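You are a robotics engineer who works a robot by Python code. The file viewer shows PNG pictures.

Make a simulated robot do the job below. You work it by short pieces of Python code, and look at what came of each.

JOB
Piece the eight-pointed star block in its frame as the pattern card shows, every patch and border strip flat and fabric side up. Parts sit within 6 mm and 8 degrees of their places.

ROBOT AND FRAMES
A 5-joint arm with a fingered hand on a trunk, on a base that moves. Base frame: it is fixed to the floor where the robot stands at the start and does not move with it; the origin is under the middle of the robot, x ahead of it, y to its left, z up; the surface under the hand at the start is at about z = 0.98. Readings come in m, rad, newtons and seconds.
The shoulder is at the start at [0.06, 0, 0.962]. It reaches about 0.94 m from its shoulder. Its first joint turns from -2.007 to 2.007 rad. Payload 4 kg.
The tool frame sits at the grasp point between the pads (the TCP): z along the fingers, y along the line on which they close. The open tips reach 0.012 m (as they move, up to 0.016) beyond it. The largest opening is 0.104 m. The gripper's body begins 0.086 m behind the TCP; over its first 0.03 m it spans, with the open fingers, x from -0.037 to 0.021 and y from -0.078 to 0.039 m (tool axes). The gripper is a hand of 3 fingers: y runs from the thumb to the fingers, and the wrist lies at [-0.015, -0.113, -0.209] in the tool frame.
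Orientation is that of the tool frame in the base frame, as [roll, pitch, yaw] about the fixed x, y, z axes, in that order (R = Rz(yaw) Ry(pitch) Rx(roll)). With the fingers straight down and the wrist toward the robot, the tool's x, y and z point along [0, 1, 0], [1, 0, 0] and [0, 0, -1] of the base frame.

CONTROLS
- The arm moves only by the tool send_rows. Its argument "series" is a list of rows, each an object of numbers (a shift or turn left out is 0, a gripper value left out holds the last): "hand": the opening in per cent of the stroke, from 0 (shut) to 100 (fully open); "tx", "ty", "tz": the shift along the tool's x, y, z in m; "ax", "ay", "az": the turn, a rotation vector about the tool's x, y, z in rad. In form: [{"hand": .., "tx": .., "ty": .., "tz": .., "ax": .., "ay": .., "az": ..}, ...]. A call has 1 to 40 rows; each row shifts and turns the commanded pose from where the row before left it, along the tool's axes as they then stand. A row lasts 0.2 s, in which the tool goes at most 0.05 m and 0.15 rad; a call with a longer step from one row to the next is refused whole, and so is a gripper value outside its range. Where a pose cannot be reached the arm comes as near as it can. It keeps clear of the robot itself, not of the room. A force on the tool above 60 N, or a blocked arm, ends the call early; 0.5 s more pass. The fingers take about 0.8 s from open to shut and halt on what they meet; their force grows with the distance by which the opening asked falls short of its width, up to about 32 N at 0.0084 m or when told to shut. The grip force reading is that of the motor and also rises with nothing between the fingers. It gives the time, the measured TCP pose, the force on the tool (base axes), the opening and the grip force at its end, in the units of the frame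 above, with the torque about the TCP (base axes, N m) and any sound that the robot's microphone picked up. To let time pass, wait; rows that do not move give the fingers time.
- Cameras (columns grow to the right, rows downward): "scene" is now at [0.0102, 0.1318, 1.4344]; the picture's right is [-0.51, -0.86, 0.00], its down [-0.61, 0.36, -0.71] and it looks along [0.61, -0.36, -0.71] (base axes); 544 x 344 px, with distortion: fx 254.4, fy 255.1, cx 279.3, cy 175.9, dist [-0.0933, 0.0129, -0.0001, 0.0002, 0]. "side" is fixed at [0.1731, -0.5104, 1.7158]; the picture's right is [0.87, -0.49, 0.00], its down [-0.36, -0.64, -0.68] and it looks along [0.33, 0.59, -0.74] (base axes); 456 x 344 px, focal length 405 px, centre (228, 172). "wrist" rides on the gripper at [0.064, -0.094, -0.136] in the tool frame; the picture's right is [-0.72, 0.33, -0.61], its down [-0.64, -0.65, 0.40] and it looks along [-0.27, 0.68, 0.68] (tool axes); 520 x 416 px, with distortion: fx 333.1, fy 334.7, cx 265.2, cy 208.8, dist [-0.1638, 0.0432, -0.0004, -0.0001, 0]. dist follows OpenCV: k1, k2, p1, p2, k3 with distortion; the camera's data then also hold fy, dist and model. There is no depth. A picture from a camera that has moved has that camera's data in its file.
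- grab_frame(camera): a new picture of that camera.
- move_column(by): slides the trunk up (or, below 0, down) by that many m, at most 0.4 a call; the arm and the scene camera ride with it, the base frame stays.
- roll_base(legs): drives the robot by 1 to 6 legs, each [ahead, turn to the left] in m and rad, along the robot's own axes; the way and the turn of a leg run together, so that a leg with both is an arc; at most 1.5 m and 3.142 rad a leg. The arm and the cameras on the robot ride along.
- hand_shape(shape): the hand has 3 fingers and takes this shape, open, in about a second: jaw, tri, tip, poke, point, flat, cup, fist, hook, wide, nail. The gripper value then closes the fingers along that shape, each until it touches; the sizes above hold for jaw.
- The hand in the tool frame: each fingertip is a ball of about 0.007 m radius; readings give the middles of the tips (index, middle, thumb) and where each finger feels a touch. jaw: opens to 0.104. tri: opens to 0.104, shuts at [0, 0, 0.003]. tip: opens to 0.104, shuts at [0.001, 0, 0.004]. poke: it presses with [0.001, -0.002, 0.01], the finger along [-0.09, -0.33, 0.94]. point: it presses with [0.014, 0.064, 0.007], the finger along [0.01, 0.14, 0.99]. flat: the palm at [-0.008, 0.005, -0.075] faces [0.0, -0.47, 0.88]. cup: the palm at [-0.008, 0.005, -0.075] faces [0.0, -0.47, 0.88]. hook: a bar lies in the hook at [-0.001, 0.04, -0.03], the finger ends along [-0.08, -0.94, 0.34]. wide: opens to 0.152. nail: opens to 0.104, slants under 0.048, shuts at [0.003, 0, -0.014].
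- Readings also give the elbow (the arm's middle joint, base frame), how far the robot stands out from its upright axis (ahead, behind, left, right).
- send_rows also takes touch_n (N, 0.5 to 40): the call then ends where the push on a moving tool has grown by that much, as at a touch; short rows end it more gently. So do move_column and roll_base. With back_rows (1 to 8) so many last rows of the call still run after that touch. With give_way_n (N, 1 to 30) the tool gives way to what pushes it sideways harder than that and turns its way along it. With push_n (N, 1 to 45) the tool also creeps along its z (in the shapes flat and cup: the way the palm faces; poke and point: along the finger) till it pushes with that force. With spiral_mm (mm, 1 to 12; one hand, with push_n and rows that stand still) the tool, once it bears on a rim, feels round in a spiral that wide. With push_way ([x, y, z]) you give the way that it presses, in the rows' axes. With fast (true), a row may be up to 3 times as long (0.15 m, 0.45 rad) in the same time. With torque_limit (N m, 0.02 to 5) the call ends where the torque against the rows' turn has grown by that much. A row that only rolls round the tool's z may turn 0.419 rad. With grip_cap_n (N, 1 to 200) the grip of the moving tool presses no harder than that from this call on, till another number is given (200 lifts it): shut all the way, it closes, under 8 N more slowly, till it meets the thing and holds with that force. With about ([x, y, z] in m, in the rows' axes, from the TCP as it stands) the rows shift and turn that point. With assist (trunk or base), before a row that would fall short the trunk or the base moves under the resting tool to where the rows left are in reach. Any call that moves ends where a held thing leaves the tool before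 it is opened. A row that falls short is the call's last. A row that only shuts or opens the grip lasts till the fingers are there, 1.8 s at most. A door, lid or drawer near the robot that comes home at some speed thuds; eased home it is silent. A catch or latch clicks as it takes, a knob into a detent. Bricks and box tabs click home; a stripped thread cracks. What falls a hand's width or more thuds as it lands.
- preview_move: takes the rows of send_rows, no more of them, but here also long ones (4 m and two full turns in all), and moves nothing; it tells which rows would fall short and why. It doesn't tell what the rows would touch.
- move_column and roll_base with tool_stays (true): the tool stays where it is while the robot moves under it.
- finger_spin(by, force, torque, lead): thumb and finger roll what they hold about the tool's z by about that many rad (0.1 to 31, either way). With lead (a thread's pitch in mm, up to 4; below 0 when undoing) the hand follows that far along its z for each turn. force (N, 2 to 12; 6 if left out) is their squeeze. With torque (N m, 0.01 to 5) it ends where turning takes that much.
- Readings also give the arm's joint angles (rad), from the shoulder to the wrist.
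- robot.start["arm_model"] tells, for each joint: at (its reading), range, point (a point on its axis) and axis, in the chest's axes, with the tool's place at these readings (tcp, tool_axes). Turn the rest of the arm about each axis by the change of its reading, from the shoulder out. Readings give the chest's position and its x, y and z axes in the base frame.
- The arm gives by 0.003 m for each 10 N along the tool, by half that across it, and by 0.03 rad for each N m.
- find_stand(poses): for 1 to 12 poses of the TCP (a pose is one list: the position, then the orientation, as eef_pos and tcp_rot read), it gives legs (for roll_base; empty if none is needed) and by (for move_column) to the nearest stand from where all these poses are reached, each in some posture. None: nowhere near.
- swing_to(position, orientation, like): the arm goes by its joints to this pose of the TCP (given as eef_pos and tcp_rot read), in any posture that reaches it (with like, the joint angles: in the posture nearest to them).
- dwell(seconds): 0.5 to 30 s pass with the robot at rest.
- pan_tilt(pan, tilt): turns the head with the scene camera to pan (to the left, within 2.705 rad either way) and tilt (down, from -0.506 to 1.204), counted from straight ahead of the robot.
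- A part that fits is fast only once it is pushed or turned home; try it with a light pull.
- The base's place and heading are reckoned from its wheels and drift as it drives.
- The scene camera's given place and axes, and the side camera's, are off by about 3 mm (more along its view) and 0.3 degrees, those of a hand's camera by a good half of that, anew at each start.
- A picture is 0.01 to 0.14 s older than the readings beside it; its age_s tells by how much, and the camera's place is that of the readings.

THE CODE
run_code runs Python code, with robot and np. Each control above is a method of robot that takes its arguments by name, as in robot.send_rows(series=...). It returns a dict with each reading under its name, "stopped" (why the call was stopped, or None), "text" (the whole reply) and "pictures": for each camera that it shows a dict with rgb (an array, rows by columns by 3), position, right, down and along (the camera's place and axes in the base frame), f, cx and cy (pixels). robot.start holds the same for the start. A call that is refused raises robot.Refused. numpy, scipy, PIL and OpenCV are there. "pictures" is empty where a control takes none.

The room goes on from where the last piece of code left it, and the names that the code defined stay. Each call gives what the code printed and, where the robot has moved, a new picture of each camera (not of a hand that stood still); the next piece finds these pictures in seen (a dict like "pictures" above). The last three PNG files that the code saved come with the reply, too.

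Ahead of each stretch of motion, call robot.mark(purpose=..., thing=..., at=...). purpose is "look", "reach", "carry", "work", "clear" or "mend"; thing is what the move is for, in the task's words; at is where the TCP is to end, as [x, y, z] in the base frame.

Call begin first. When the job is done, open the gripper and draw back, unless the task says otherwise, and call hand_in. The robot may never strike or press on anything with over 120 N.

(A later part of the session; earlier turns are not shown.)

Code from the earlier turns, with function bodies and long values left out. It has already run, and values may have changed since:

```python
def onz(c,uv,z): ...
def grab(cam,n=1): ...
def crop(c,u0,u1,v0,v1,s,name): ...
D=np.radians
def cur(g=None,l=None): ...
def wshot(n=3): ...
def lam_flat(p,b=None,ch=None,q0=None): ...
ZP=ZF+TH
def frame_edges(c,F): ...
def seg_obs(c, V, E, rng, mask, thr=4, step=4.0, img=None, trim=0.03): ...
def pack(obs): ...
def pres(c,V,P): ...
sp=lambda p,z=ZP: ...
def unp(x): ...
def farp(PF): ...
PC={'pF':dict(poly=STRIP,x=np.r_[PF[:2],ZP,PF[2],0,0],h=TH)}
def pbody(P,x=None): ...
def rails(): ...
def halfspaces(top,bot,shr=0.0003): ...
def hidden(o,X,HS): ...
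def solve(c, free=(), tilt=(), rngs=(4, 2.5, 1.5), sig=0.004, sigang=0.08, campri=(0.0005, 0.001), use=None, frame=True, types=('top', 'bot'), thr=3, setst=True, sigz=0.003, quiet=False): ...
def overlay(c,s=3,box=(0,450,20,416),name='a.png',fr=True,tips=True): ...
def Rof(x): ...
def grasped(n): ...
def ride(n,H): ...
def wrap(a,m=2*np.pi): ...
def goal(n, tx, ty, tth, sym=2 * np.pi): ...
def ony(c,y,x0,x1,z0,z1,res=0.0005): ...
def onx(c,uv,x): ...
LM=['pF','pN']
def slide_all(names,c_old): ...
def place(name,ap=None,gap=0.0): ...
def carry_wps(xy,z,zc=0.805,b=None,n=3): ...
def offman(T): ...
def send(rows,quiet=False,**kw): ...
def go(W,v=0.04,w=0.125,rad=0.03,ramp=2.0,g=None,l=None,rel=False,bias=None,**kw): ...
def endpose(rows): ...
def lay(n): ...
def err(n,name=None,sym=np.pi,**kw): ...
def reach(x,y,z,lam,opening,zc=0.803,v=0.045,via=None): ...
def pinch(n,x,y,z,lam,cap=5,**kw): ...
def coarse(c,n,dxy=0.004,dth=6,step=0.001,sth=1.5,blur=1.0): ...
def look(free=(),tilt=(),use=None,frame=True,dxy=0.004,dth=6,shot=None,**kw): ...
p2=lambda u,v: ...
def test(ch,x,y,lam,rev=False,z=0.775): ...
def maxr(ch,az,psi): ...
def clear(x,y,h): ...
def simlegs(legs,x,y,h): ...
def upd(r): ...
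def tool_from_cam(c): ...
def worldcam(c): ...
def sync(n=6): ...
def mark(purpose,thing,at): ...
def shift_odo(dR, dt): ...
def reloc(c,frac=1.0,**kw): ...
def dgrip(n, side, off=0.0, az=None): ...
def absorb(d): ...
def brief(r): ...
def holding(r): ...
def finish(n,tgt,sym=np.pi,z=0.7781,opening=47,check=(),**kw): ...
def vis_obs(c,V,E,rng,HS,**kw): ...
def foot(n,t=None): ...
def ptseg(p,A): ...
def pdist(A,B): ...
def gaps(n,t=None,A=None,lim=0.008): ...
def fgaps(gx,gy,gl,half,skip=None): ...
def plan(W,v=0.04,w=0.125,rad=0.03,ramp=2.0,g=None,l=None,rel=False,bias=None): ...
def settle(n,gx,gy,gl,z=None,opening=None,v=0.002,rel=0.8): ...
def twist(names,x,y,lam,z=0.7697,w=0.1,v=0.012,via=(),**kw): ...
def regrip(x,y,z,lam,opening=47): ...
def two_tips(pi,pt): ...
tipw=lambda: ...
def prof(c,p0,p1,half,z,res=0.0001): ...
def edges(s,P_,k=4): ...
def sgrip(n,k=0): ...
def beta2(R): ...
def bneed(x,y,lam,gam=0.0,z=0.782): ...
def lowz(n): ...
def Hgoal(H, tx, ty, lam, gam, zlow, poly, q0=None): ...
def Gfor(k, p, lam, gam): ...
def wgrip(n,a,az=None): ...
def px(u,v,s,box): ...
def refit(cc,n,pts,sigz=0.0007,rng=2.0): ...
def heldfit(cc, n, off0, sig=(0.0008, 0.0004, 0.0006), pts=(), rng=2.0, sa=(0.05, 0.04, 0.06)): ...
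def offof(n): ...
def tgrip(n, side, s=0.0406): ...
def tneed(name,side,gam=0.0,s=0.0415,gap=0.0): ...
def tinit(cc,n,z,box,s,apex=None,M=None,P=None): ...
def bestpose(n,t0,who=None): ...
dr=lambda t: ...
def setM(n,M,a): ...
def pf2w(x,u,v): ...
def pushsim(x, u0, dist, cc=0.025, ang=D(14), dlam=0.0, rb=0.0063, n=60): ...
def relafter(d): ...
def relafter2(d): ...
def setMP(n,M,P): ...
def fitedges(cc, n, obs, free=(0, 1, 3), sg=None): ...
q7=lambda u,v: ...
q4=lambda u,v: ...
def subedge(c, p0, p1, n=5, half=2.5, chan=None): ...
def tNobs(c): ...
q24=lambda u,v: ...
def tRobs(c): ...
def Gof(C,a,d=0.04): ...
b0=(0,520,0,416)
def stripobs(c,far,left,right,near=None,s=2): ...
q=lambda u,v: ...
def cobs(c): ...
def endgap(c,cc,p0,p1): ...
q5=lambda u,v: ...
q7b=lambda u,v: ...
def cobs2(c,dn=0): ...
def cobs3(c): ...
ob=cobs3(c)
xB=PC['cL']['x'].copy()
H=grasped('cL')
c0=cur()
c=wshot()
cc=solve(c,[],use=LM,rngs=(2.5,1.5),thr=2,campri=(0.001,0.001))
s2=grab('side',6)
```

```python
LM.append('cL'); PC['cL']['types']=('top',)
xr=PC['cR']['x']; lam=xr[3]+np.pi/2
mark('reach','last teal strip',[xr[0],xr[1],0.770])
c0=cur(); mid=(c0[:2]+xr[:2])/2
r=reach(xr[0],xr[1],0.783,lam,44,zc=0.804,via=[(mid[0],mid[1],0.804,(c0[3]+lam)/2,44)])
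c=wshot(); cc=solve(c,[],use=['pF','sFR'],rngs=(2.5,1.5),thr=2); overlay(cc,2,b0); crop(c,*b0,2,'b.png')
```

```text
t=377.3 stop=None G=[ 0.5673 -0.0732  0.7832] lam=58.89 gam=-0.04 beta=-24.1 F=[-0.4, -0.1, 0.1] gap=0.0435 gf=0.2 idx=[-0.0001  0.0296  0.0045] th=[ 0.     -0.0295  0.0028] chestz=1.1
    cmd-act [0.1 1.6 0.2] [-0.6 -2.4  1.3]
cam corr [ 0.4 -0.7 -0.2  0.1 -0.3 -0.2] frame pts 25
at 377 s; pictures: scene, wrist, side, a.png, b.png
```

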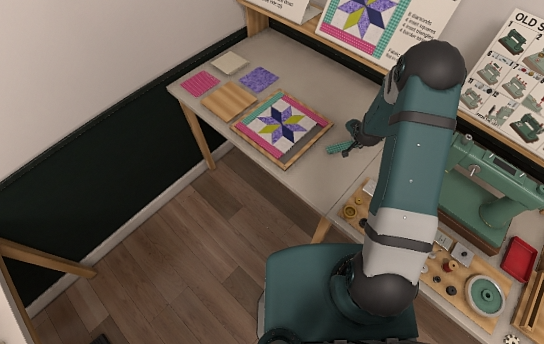

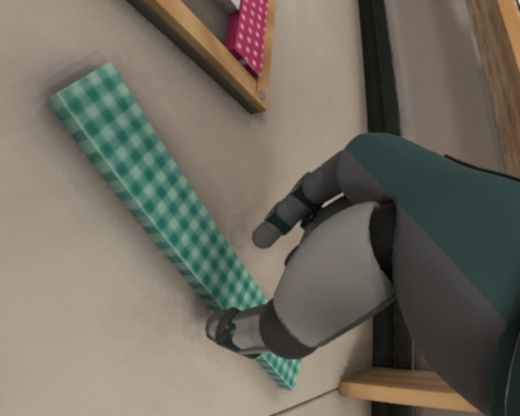

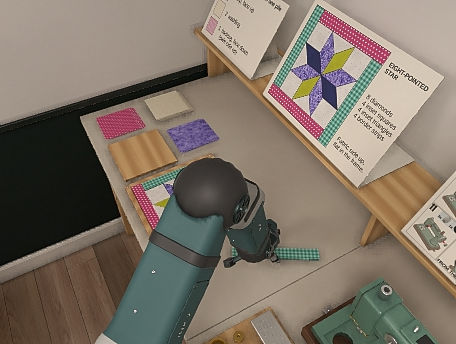

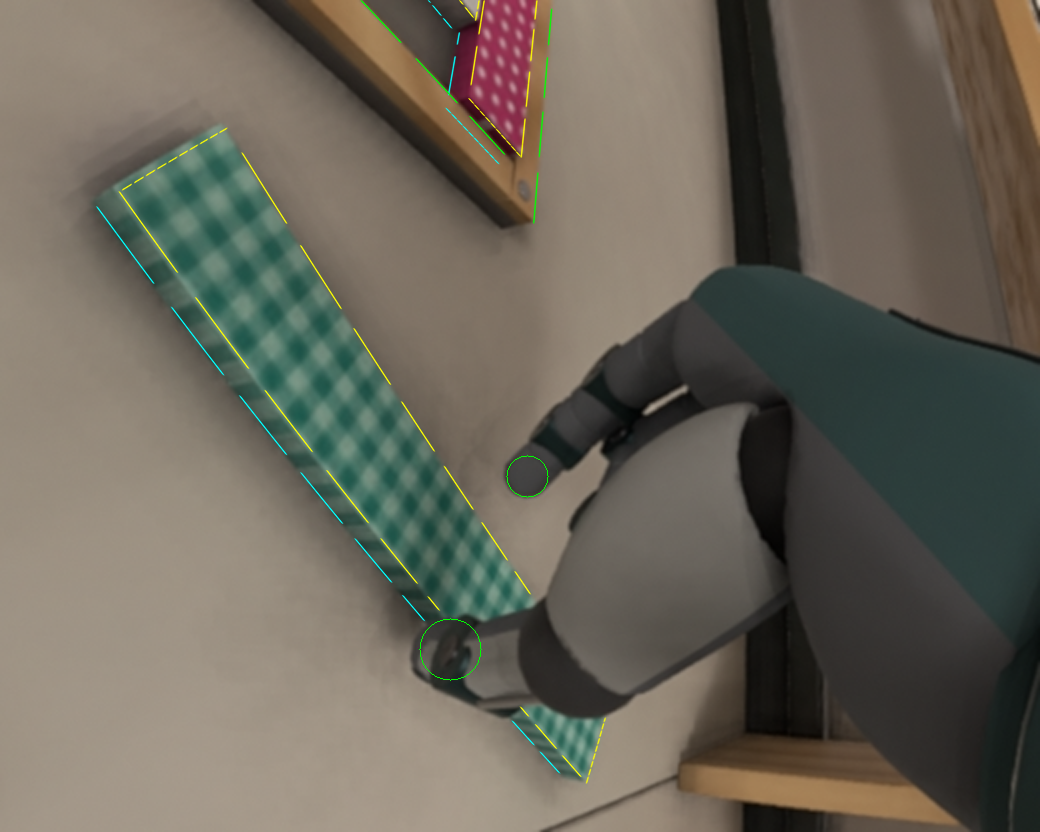

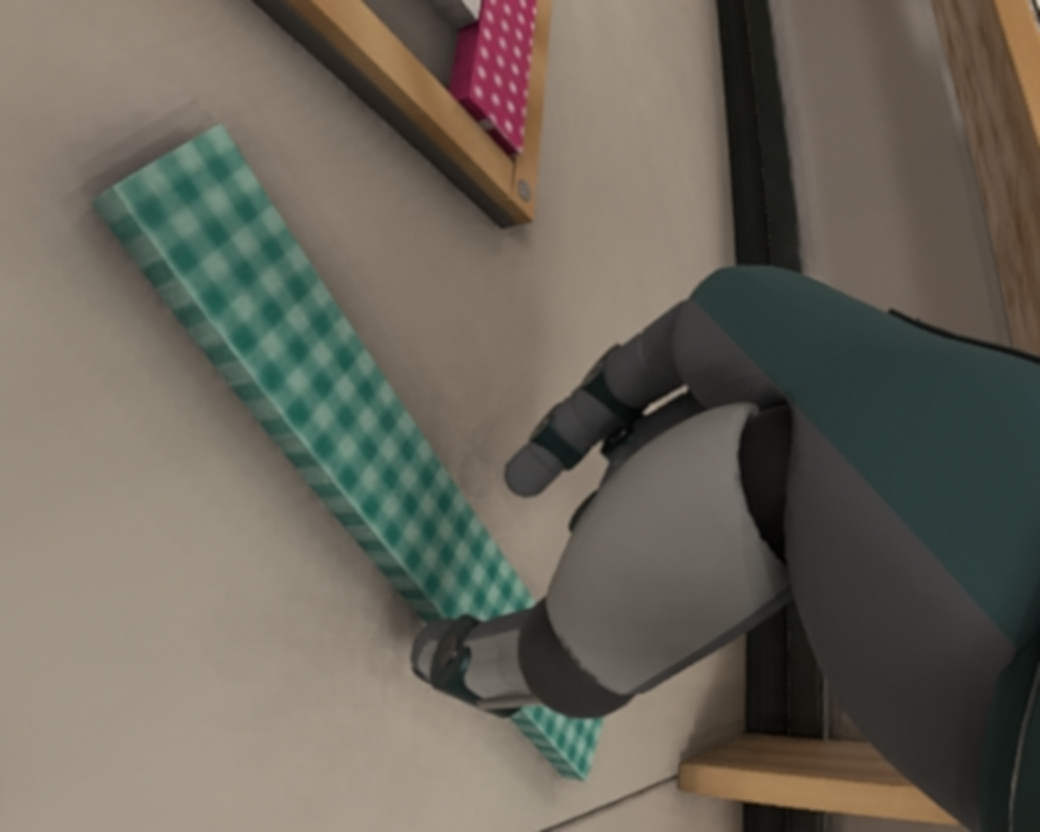

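```python
obs=stripobs(c,[(235,147),(520,580)],[(130,177),(205,131)],[(600,725),(587,770)],[(113,190),(230,348),(350,500),(440,613),(535,722),(582,777)])
obs+=[(7,6,u) for u in subedge(c,q(110,228),q(410,605),6,3)]
fitedges(cc,'cR',obs,sg=[0.005,0.005,1,0.05,1,1])
xr=PC['cR']['x']
r=pinch('cR',xr[0],xr[1],0.7697,xr[3]+np.pi/2,cap=2)
print(holding(r),tipw().round(4),offof('cR')*1000)
if holding(r):
    c0=cur(); mark('work','turn the last teal strip on the table',[c0[0],c0[1],0.770])
    r=twist(['cR'],c0[0],c0[1],lam_flat(c0[:2],-35.6),z=0.7697,w=0.06)
c=wshot(); cc=solve(c,[],use=['pF','sFR'],rngs=(2.5,1.5),thr=2); overlay(cc,2,b0); crop(c,*b0,2,'b.png')
```

```text
cR [ 0.5657 -0.0725  0.769 ] [-30.93   0.     0.  ] res [ 0.1 -0.3  0.4 -0.3  0.2  0.2 -0.5  2.8  0.2  0.1 -0.  -0.1 -0.3 -0.2
 -0.7  0.3 -0.2 -1.  -0.2 -1.1 -0.6  0.3  0.1 -0.3  0.1  0.2 -1.1] sd [0.1 0.1 0.7]
t=378.8 stop=None G=[ 0.5657 -0.0717  0.7706] lam=58.99 gam=0.03 beta=-24.0 F=[0.1, -0.6, 1.0] gap=0.0271 gf=0.7 idx=[0.0004 0.0213 0.0037] th=[-0.0003 -0.0234  0.0023] chestz=1.1
    {'touch': [[0.0016, 0.0191, 0.0085], None, [0.0006, -0.0203, 0.0072]]}
    cmd-act [-0.1  1.  -0.5] [-2.6 -3.7  2.1]
True [[ 0.5768 -0.0531  0.7698]
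 [ 0.5534 -0.0677  0.8193]
 [ 0.5538 -0.0915  0.7714]] [-0.39428727 -0.67620745 -1.61848655]
t=380.5 stop=None G=[ 0.5659 -0.0713  0.7693] lam=69.15 gam=0.04 beta=-35.6 F=[-0.3, 0.2, 2.9] gap=0.0282 gf=2.5 idx=[0.0003 0.0205 0.0042] th=[-0.0003 -0.0234  0.0023] chestz=1.1
    {'touch': [[-0.0001, 0.0172, 0.0057], None, [0.0009, -0.0215, 0.0066]]}
    cmd-act [-0.1  0.7  0.3] [-2.1 -2.2  0.6]
cam corr [ 0.1 -0.5 -0.5 -0.2 -0.4  0.1] frame pts 29
at 380 s; pictures: scene, wrist, side, a.png, b.png
```

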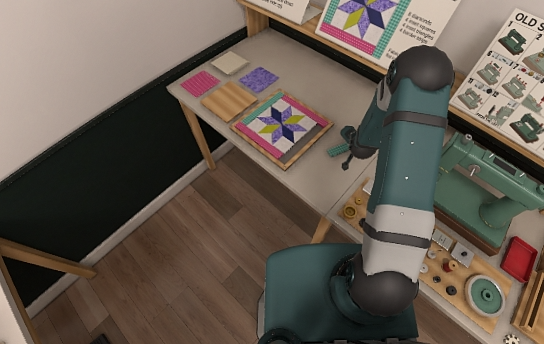

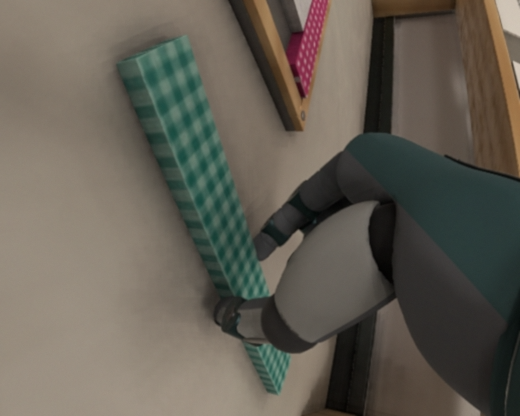

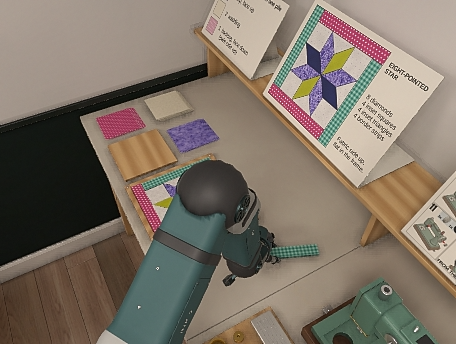

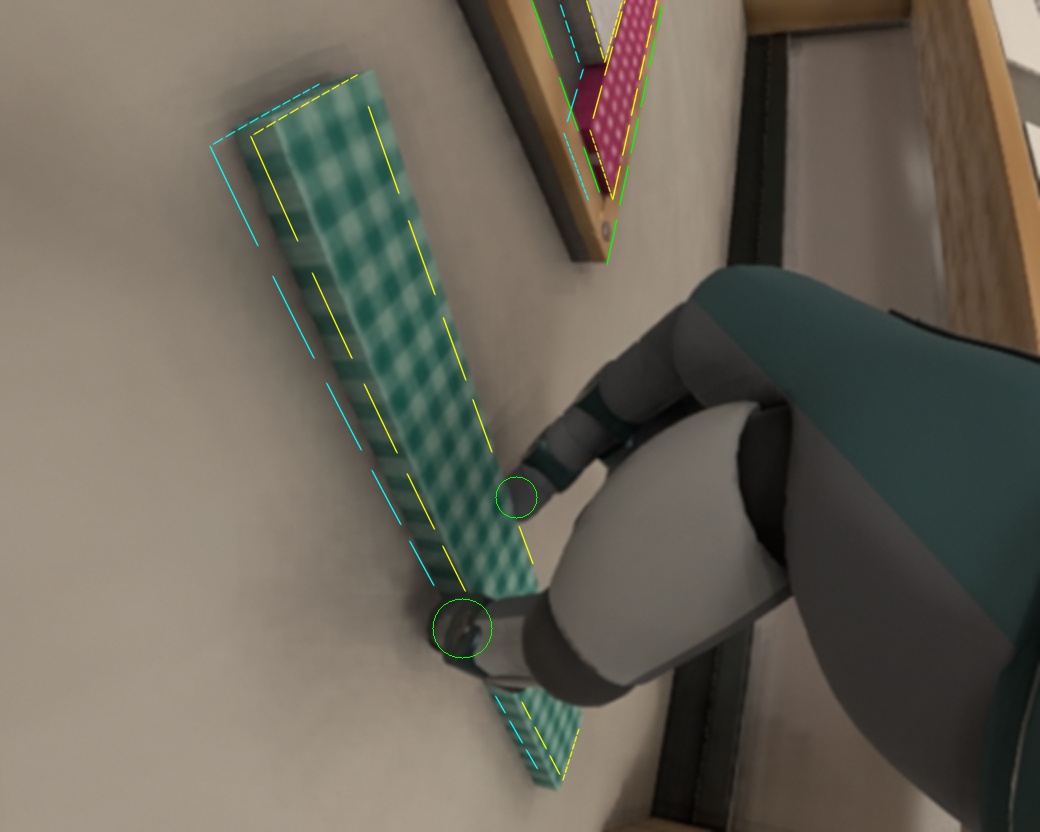

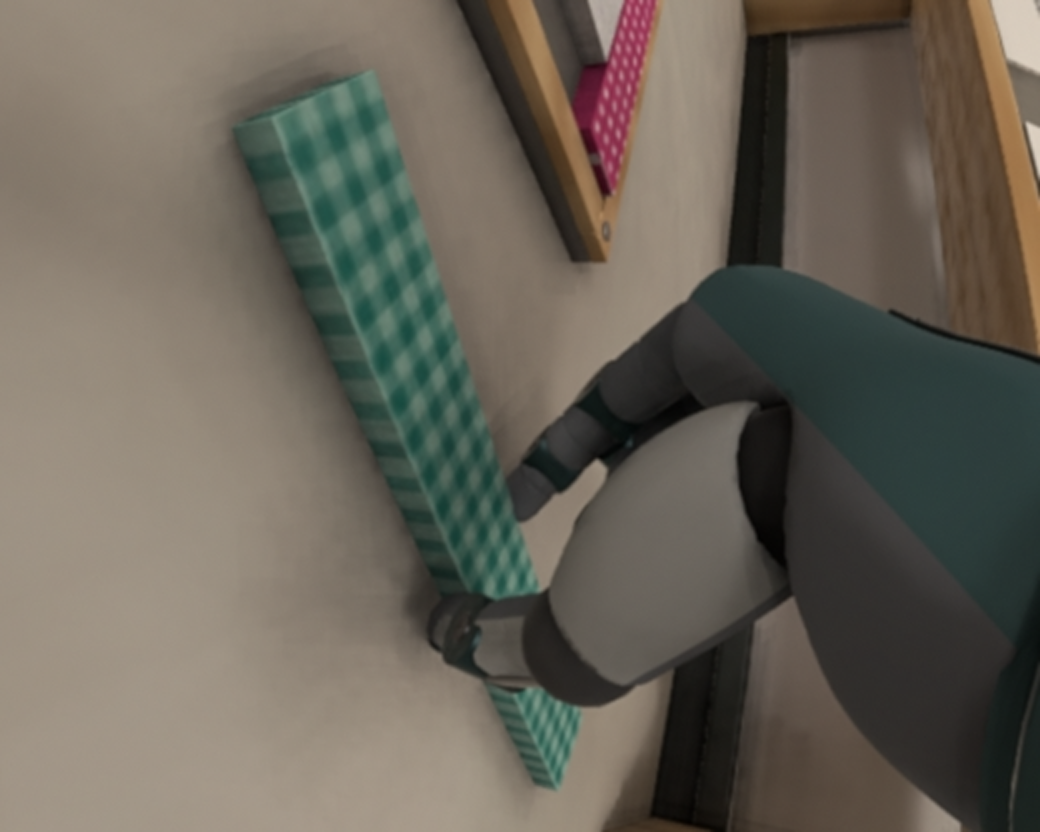

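```python
obs=stripobs(c,[(381,100),(498,460)],[(290,107),(360,76)],[(578,728),(562,775)],[(274,115),(340,290),(410,475),(467,588),(520,705),(556,786)])
obs+=[(7,6,u) for u in subedge(c,q(247,165),q(425,560),6,3)]
fitedges(cc,'cR',obs,sg=[0.005,0.005,1,0.1,1,1])
xr=PC['cR']['x']; c0=cur(); lag=c0[3]-(xr[3]+np.pi/2); print(np.degrees(lag))
lamw=lam_flat(xr[:2],-35.3)
r=twist(['cR'],c0[0],c0[1],lamw+lag,z=0.7700,w=0.05)
c=wshot(); cc=solve(c,[],use=['pF','sFR'],rngs=(2.5,1.5),thr=2); overlay(cc,2,b0); print(np.degrees(lamw))
```

```text
cR [ 0.5657 -0.0718  0.769 ] [-23.47   0.     0.  ] res [-0.5 -0.4 -0.4  0.3 -0.3 -0.6  1.6  0.1 -0.3 -0.   0.1 -0.2  1.   1.
  1.2 -1.7 -0.4  2.8 -0.9 -1.2 -0.6 -0.4 -1.   0.  -0.2  0.  -0.3] sd [0.1 0.1 0.9]
2.6259008877022247
t=381.4 stop=None G=[ 0.5655 -0.0706  0.7687] lam=71.64 gam=-0.01 beta=-38.9 F=[0.2, 1.0, 1.0] gap=0.0282 gf=1.7 idx=[0.0003 0.0205 0.0042] th=[-0.0003 -0.0234  0.0023] chestz=1.1
    {'touch': [[-0.0004, 0.0156, 0.0042], None, [0.0017, -0.0186, 0.0048]]}
    cmd-act [ 0.5 -0.1  1.9] [-1.6 -3.3 -1.9]
cam corr [ 0.4 -0.4  0.2  0.5 -0.4 -0.2] frame pts 29
68.88579133531587
at 381 s; pictures: scene, wrist, side, a.png
```

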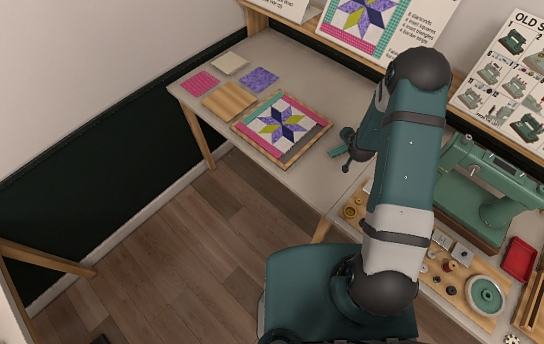

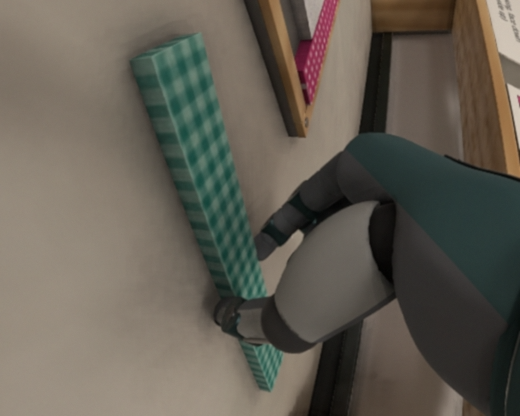

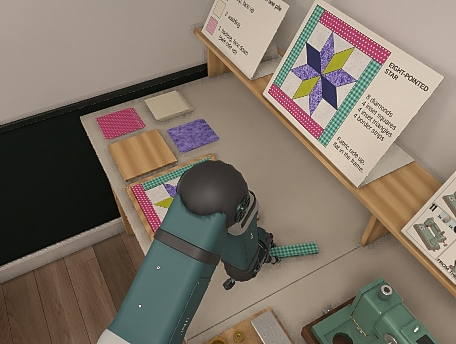

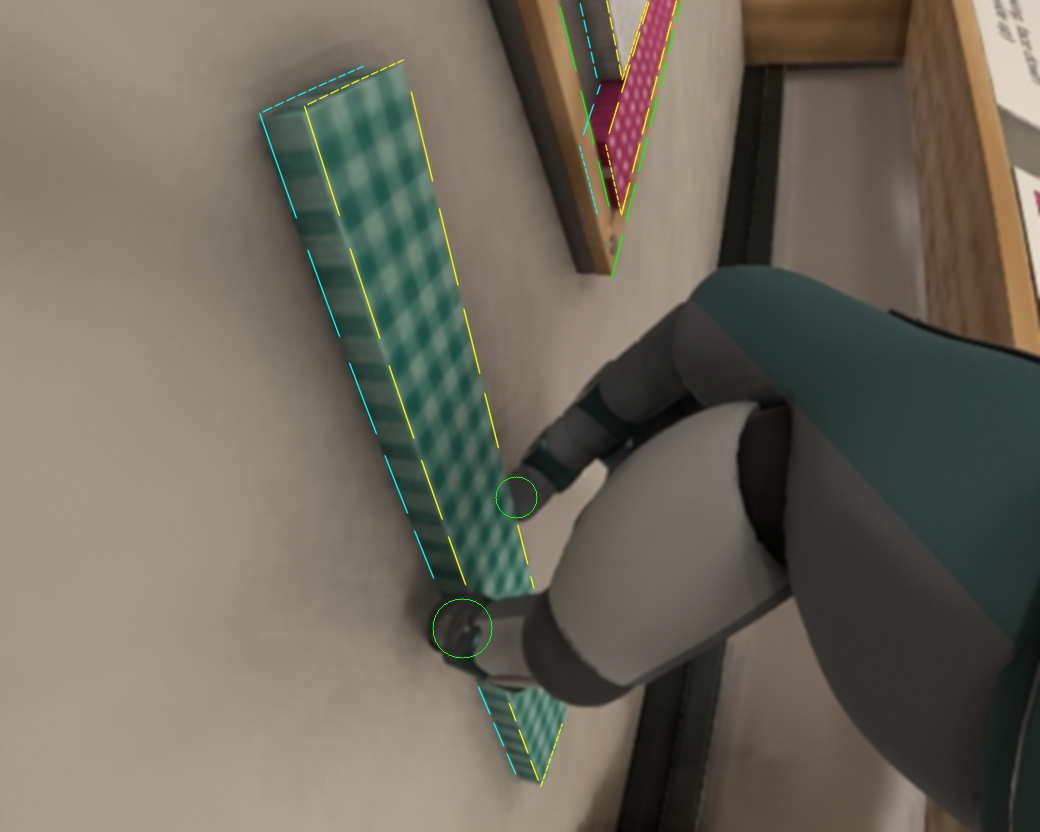

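```python
xr=PC['cR']['x']; xr[:2]+=0.0008*dr(xr[3]); xr[3]+=D(0.2)
rows=[{'hand':36}]+plan([(xr[0],xr[1],0.7693,xr[3]+np.pi/2)],v=0.006,ramp=1,rel=1.0)['rows']+[{'hand':0}]
r=send(rows,grip_cap_n=6)
print(holding(r),tipw().round(4),offof('cR')*1000)
if holding(r):
    H=grasped('cR'); c0=cur()
    mark('carry','teal strip to the right slot',[0.4227,0.078,0.788])
    r=go([(c0[0],c0[1],0.786,c0[3])],v=0.010,ramp=1.5,rel=True); ride('cR',H)
c=wshot(); cc=solve(c,[],use=['pF','sFR'],rngs=(2.5,1.5),thr=2); overlay(cc,2,b0); crop(c,*b0,2,'b.png')
```

```text
t=384.3 stop=None G=[ 0.5656 -0.0711  0.7692] lam=69.29 gam=0.04 beta=-35.8 F=[-0.9, -0.6, 0.0] gap=0.0248 gf=6.0 idx=[-0.0006  0.0183  0.004 ] th=[ 0.0001 -0.0224  0.0025] chestz=1.1
    {'touch': [[-0.0003, 0.0146, 0.0043], None, [0.001, -0.0157, 0.0036]]}
    cmd-act [0.4 0.6 1.8] [-1.8 -0.4 -3.2]
True [[ 0.5732 -0.054   0.7688]
 [ 0.5423 -0.0652  0.8182]
 [ 0.5575 -0.0915  0.7696]] [-0.19626457  0.40012717 -0.22511498]
t=385.4 stop=None G=[ 0.5668 -0.0702  0.7861] lam=69.33 gam=0.03 beta=-35.8 F=[0.0, -0.9, -0.4] gap=0.0246 gf=6.2 idx=[0.0001 0.0196 0.0051] th=[ 0.0001 -0.0224  0.0025] chestz=1.1
    {'touch': [[-0.0003, 0.0156, 0.0045], None, [-0.0007, -0.0154, 0.0031]]}
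    cmd-act [-0.8  0.1  1. ] [-1.2  0.7 -2.3]
cam corr [ 0.4 -0.6  0.2  0.5 -0.5 -0.2] frame pts 29
at 385 s; pictures: scene, wrist, side, a.png, b.png
```

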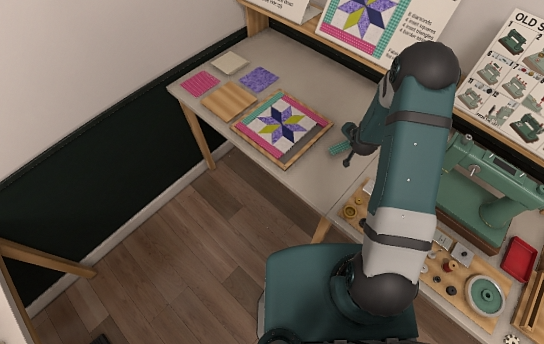

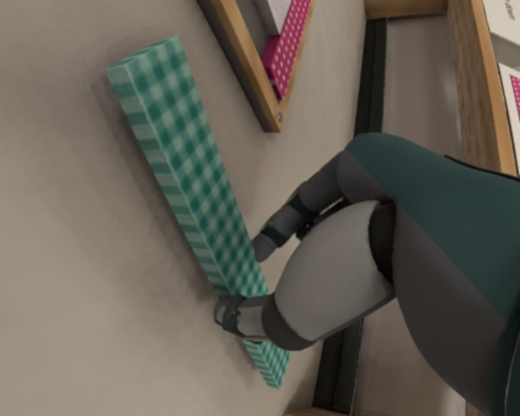

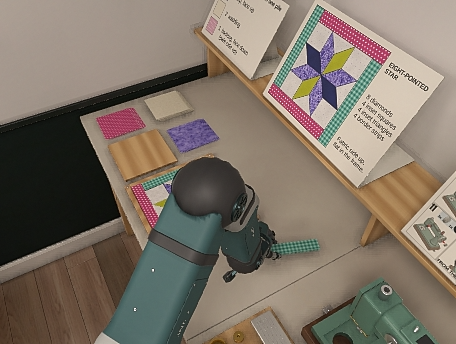

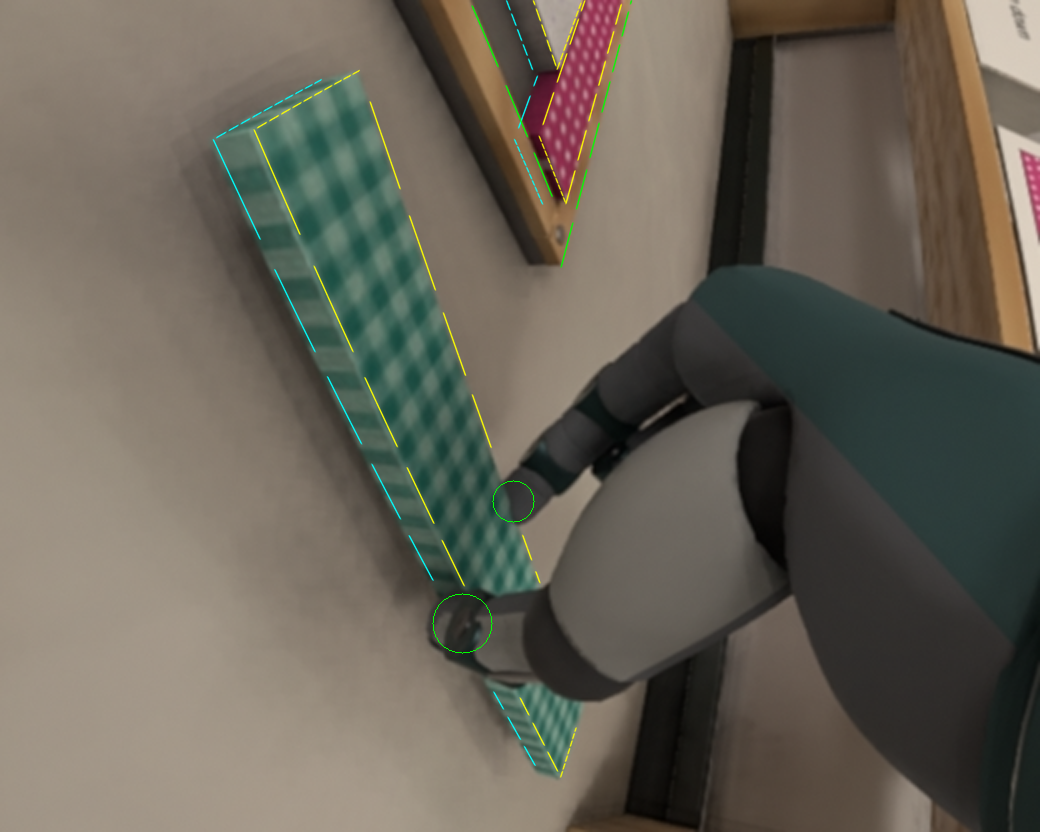

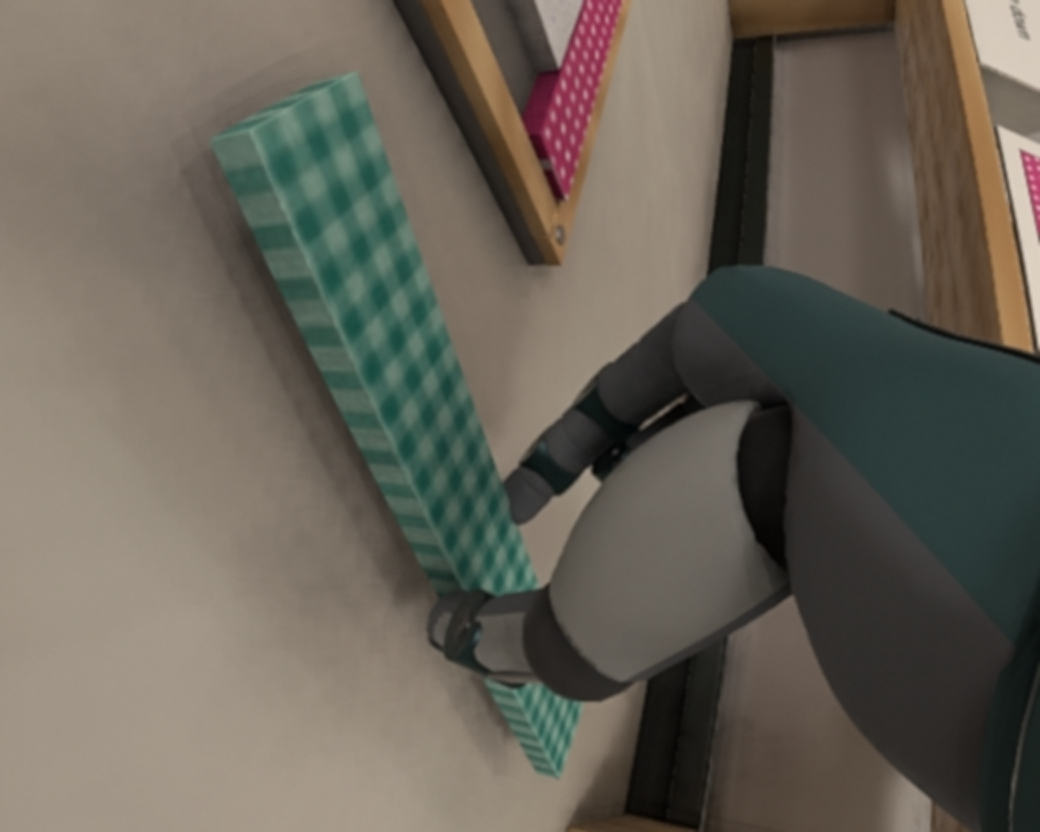

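```python
g=goal('cR',0.4227,0.0782,D(-0.14)); print(g,np.degrees(g[2]),np.degrees(lam_flat(g[:2])))
W=carry_wps(g[:2],0.795,zc=0.802,n=2); W[-1]=(g[0],g[1],0.795,g[2],None,D(2.3))
r=go(W,v=0.032,rad=0.012)
ride('cR',H)
c=wshot(); cc=solve(c,[],use=LM,rngs=(2.5,1.5),thr=2,campri=(0.001,0.001)); ride('cR',H)
print(pbody(PC['cR'])[1].round(4).tolist())
overlay(cc,2,b0); crop(c,*b0,2,'b.png')
```

```text
(np.float64(0.42310911137710633), np.float64(0.07735299943194904), np.float64(1.5696220833079215)) 89.9327208040756 91.03362035980184
t=387.8 stop=None G=[0.4239 0.0786 0.7942] lam=89.88 gam=2.59 beta=-36.1 F=[0.3, -0.3, -0.5] gap=0.0245 gf=6.1 idx=[0.0001 0.0196 0.0051] th=[-0.0008 -0.0221  0.0028] chestz=1.1
    {'touch': [[-0.0006, 0.0147, 0.0035], None, [-0.0009, -0.0163, 0.003]]}
    cmd-act [-0.6  0.   1.2] [-5.   0.3  0.9]
cam corr [ 0.4 -1.2 -0.5 -2.3  2.1 -2.8] frame pts 72
[[0.5419, 0.093, 0.7855], [0.3073, 0.0945, 0.7849], [0.3071, 0.0634, 0.7836], [0.5417, 0.0619, 0.7842]]
at 388 s; pictures: scene, wrist, side, a.png, b.png
```

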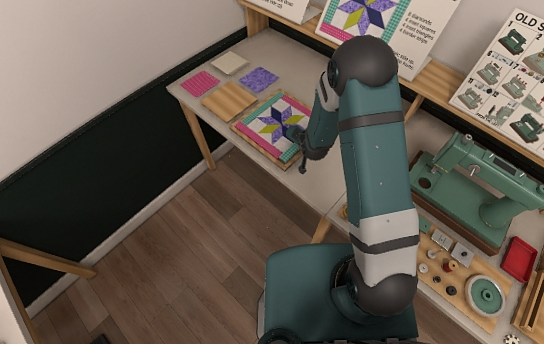

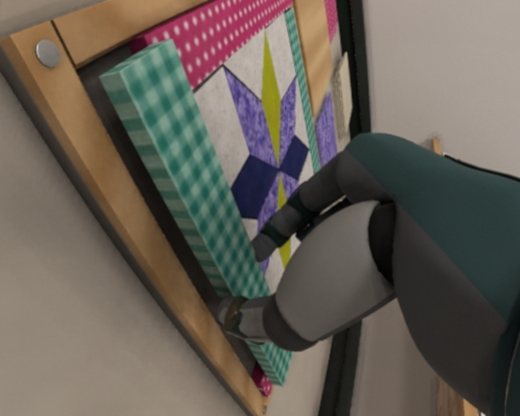

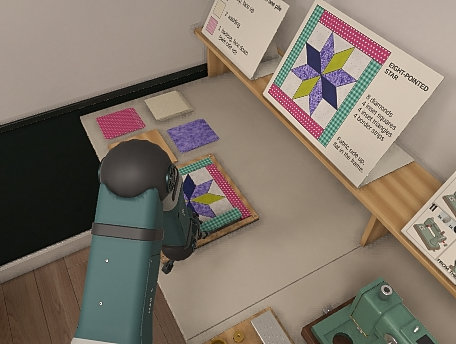

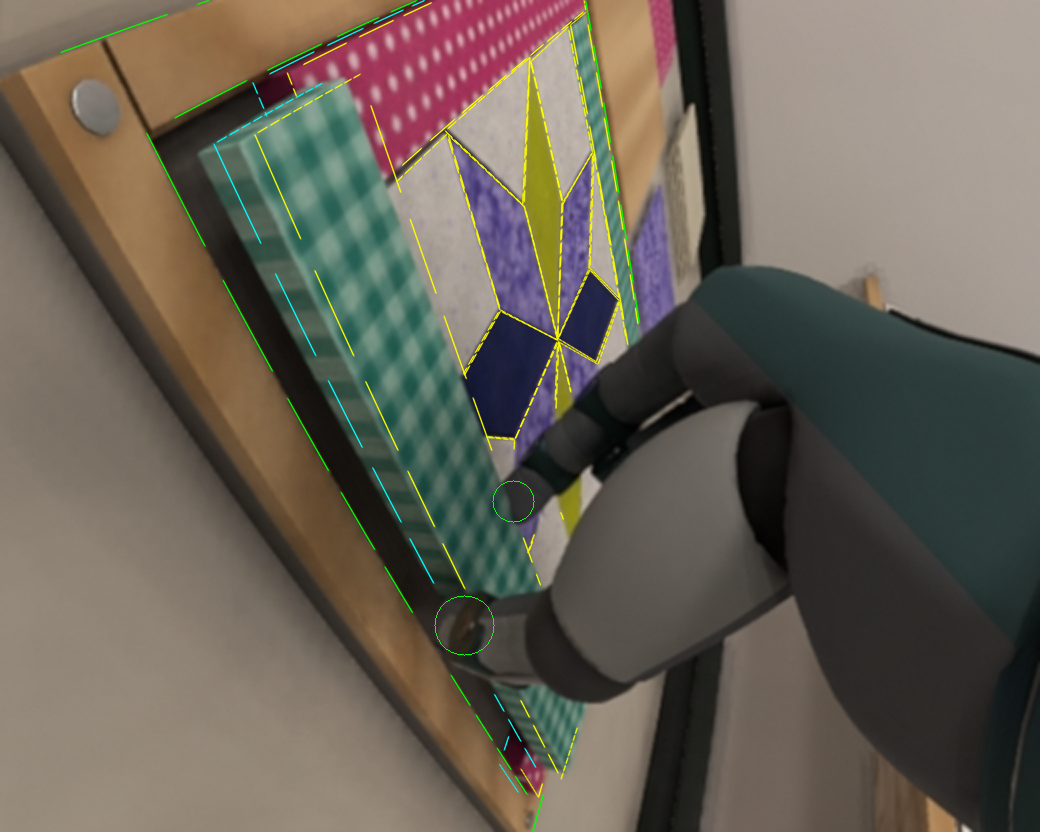

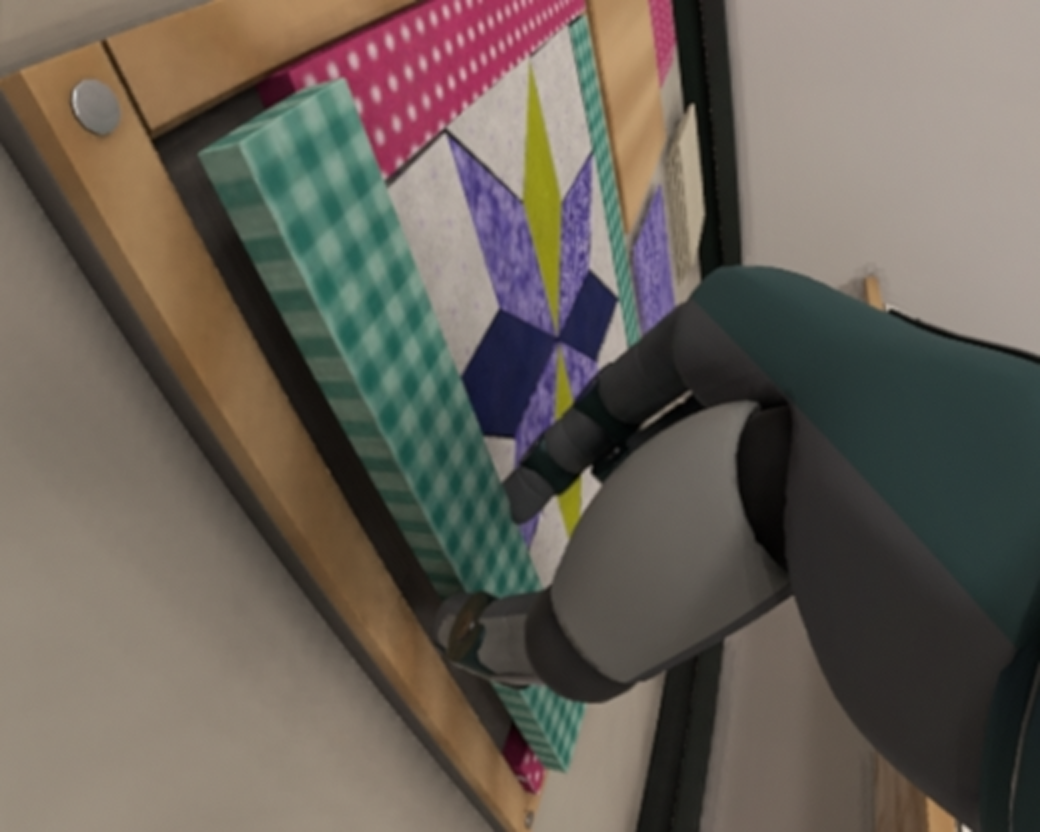

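```python
bA=(60,220,20,160); bB=(220,320,320,416)
crop(c,*bA,7,'a.png'); crop(c,*bB,10,'b.png'); s2=grab('side',6); crop(s2,150,270,190,275,9,'c.png')
```

```text
at 388 s; pictures: a.png, b.png, c.png
```

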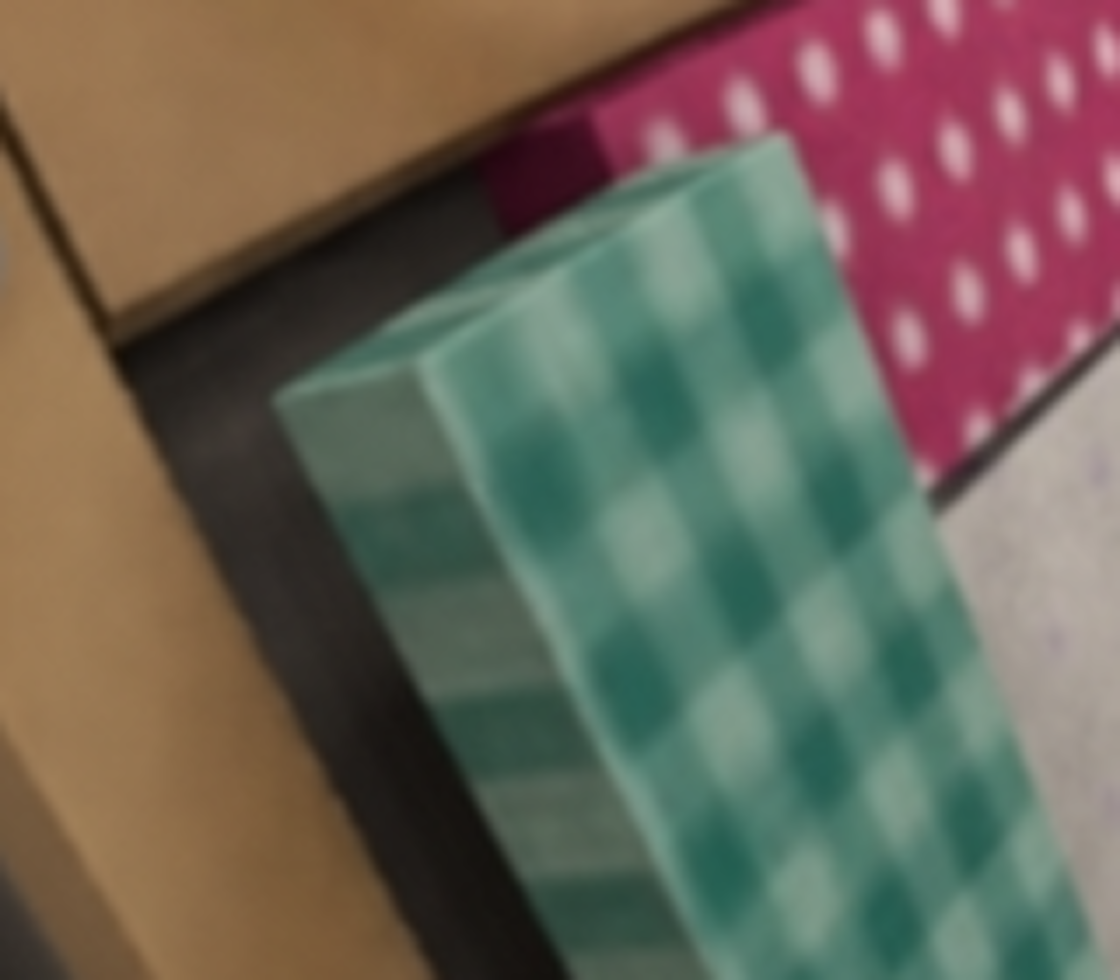

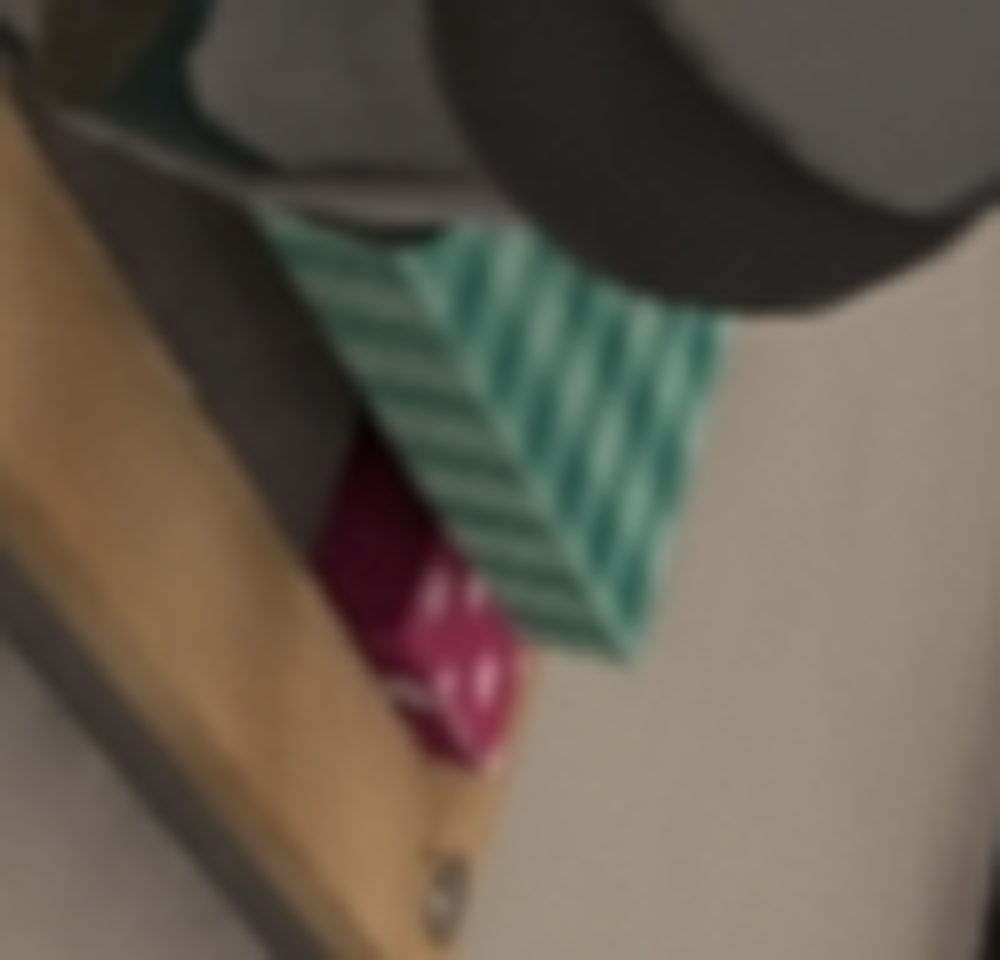

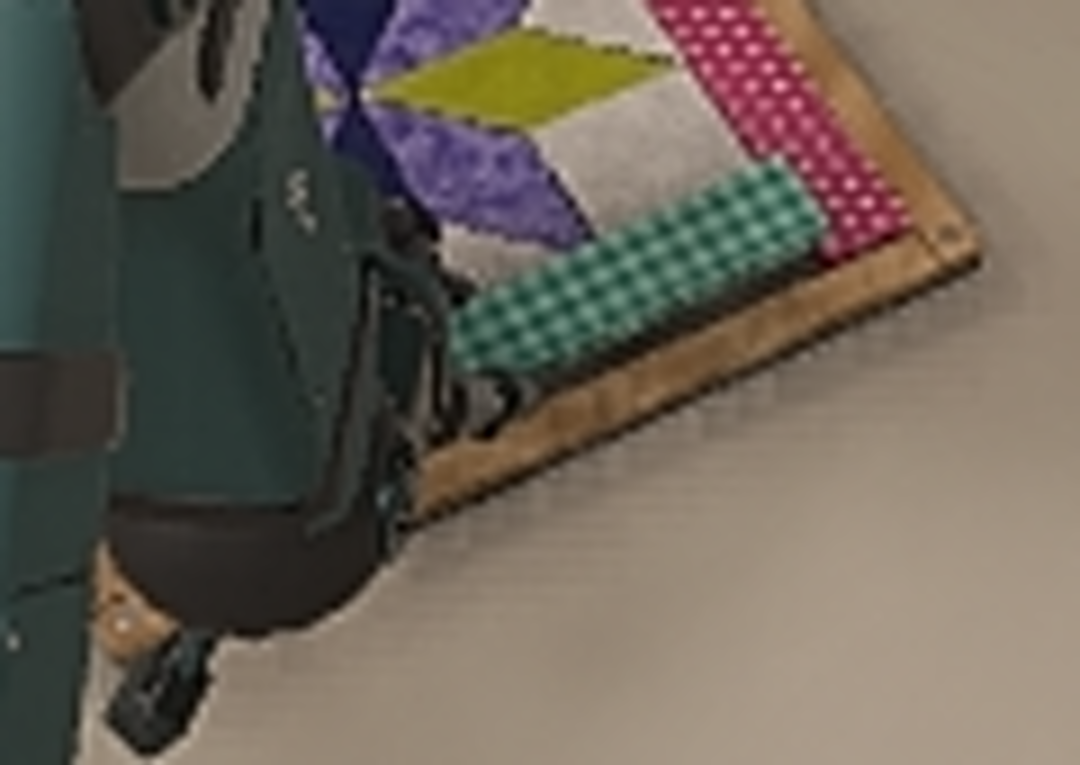

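```python
qA=lambda u,v:px(u,v,7,bA); qB=lambda u,v:px(u,v,10,bB)
def robs(c,dA=(0,0),dB=(0,0)):
    A=lambda u,v:qA(u,v)+dA; B=lambda u,v:qB(u,v)+dB; M=lambda u,v:q(u,v)+(np.array(dA)+dB)/2
    o=[(1,0,u) for u in subedge(c,A(805,180),A(1085,920),5,2)]+[(1,0,u) for u in subedge(c,M(445,330),M(495,465),3,2.5)]
    o+=[(5,6,u) for u in subedge(c,A(320,365),A(640,180),4,1.5)]+[(1,2,A(470,330)),(1,2,A(600,250)),(1,2,A(740,160))]
    o+=[(7,6,u) for u in subedge(c,A(305,460),A(560,950),4,2)]+[(7,6,u) for u in subedge(c,M(320,385),M(425,568),4,2.5)]+[(7,6,u) for u in subedge(c,B(285,265),B(430,495),3,1.5)]
    o+=[(2,3,A(428,370)),(2,3,A(570,690)),(2,3,A(705,965)),(2,3,B(410,270)),(2,3,B(630,655))]+[(3,7,u) for u in subedge(c,B(560,652),B(605,663),2,1.5)]
    o+=[(0,3,u) for u in subedge(c,B(722,360),B(655,610),3,1.5)]
    return o
ob=robs(c); xB=PC['cR']['x'].copy()
fitedges(cc,'cR',ob,free=range(6),sg=[0.002,0.002,0.001,0.03,0.03,0.03]); print('   ',(offof('cR')*1000).round(1),pbody(PC['cR'])[1].round(4).tolist())
ZR=0.7736
print('near rail top edge',onz(cc,[qA(110,325),qA(300,225),qA(480,135)],ZR).round(4).tolist())
print('near rail foot',onz(cc,[qA(135,350),qA(300,255),qA(470,172)],0.768).round(4).tolist())
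print('right rail top edge',onz(cc,subedge(c,qA(150,415),qA(420,935),3,2)+subedge(c,q(300,425),q(410,605),3,2.5)+subedge(c,qB(100,240),qB(300,550),3,2),ZR).round(4).tolist())
print('pN end top',onz(cc,[qA(590,112),qA(612,170)],ZP).round(4).tolist(),'foot',onz(cc,[qA(480,175),qA(503,230)],0.768).round(4).tolist())
print('pF face top',onz(cc,[qB(437,555),qB(400,635)],ZP).round(4).tolist(),'foot',onz(cc,[qB(362,425),qB(315,555)],0.768).round(4).tolist())
overlay(cc,7,bA); overlay(cc,10,bB,name='b.png')
```

```text
cR [0.424  0.0769 0.7939] [ 1.3   0.96 -0.31] res [-0.  -0.1  0.2  0.2  0.1  0.  -0.4 -0.   0.3  0.3  0.2 -0.   0.1 -0.5
 -0.4  0.2  0.  -0.1 -0.  -0.1 -0.1 -0.2 -0.1 -0.2  0.1 -0.1 -1.   0.5
  0.6 -0.2 -0.6  0.  -0.1  0.  -0.1  0.1] sd [0.1 0.2 0.2 1.4 3.8 1.2]
    [ 0.3 -0.4  0.2] [[0.5409, 0.0953, 0.7858], [0.3064, 0.09, 0.7845], [0.3071, 0.0589, 0.784], [0.5417, 0.0642, 0.7853]]
near rail top edge [[0.3027, 0.0618, 0.7736], [0.3028, 0.0756, 0.7736], [0.303, 0.091, 0.7736]]
near rail foot [[0.305, 0.0674, 0.768], [0.3049, 0.0804, 0.768], [0.3053, 0.0956, 0.768]]
right rail top edge [[0.3069, 0.0608, 0.7736], [0.3204, 0.0608, 0.7736], [0.3354, 0.0609, 0.7736], [0.3636, 0.0608, 0.7736], [0.3917, 0.0607, 0.7736], [0.4283, 0.0608, 0.7736], [0.4738, 0.0606, 0.7736], [0.4959, 0.0604, 0.7736], [0.5219, 0.0605, 0.7736]]
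pN end top [[0.304, 0.0964, 0.777], [0.3073, 0.0964, 0.777]] foot [[0.3057, 0.0963, 0.768], [0.309, 0.0963, 0.768]]
pF face top [[0.542, 0.0695, 0.777], [0.5392, 0.0619, 0.777]] foot [[0.5411, 0.0784, 0.768], [0.5401, 0.0669, 0.768]]
at 388 s; pictures: a.png, b.png
```

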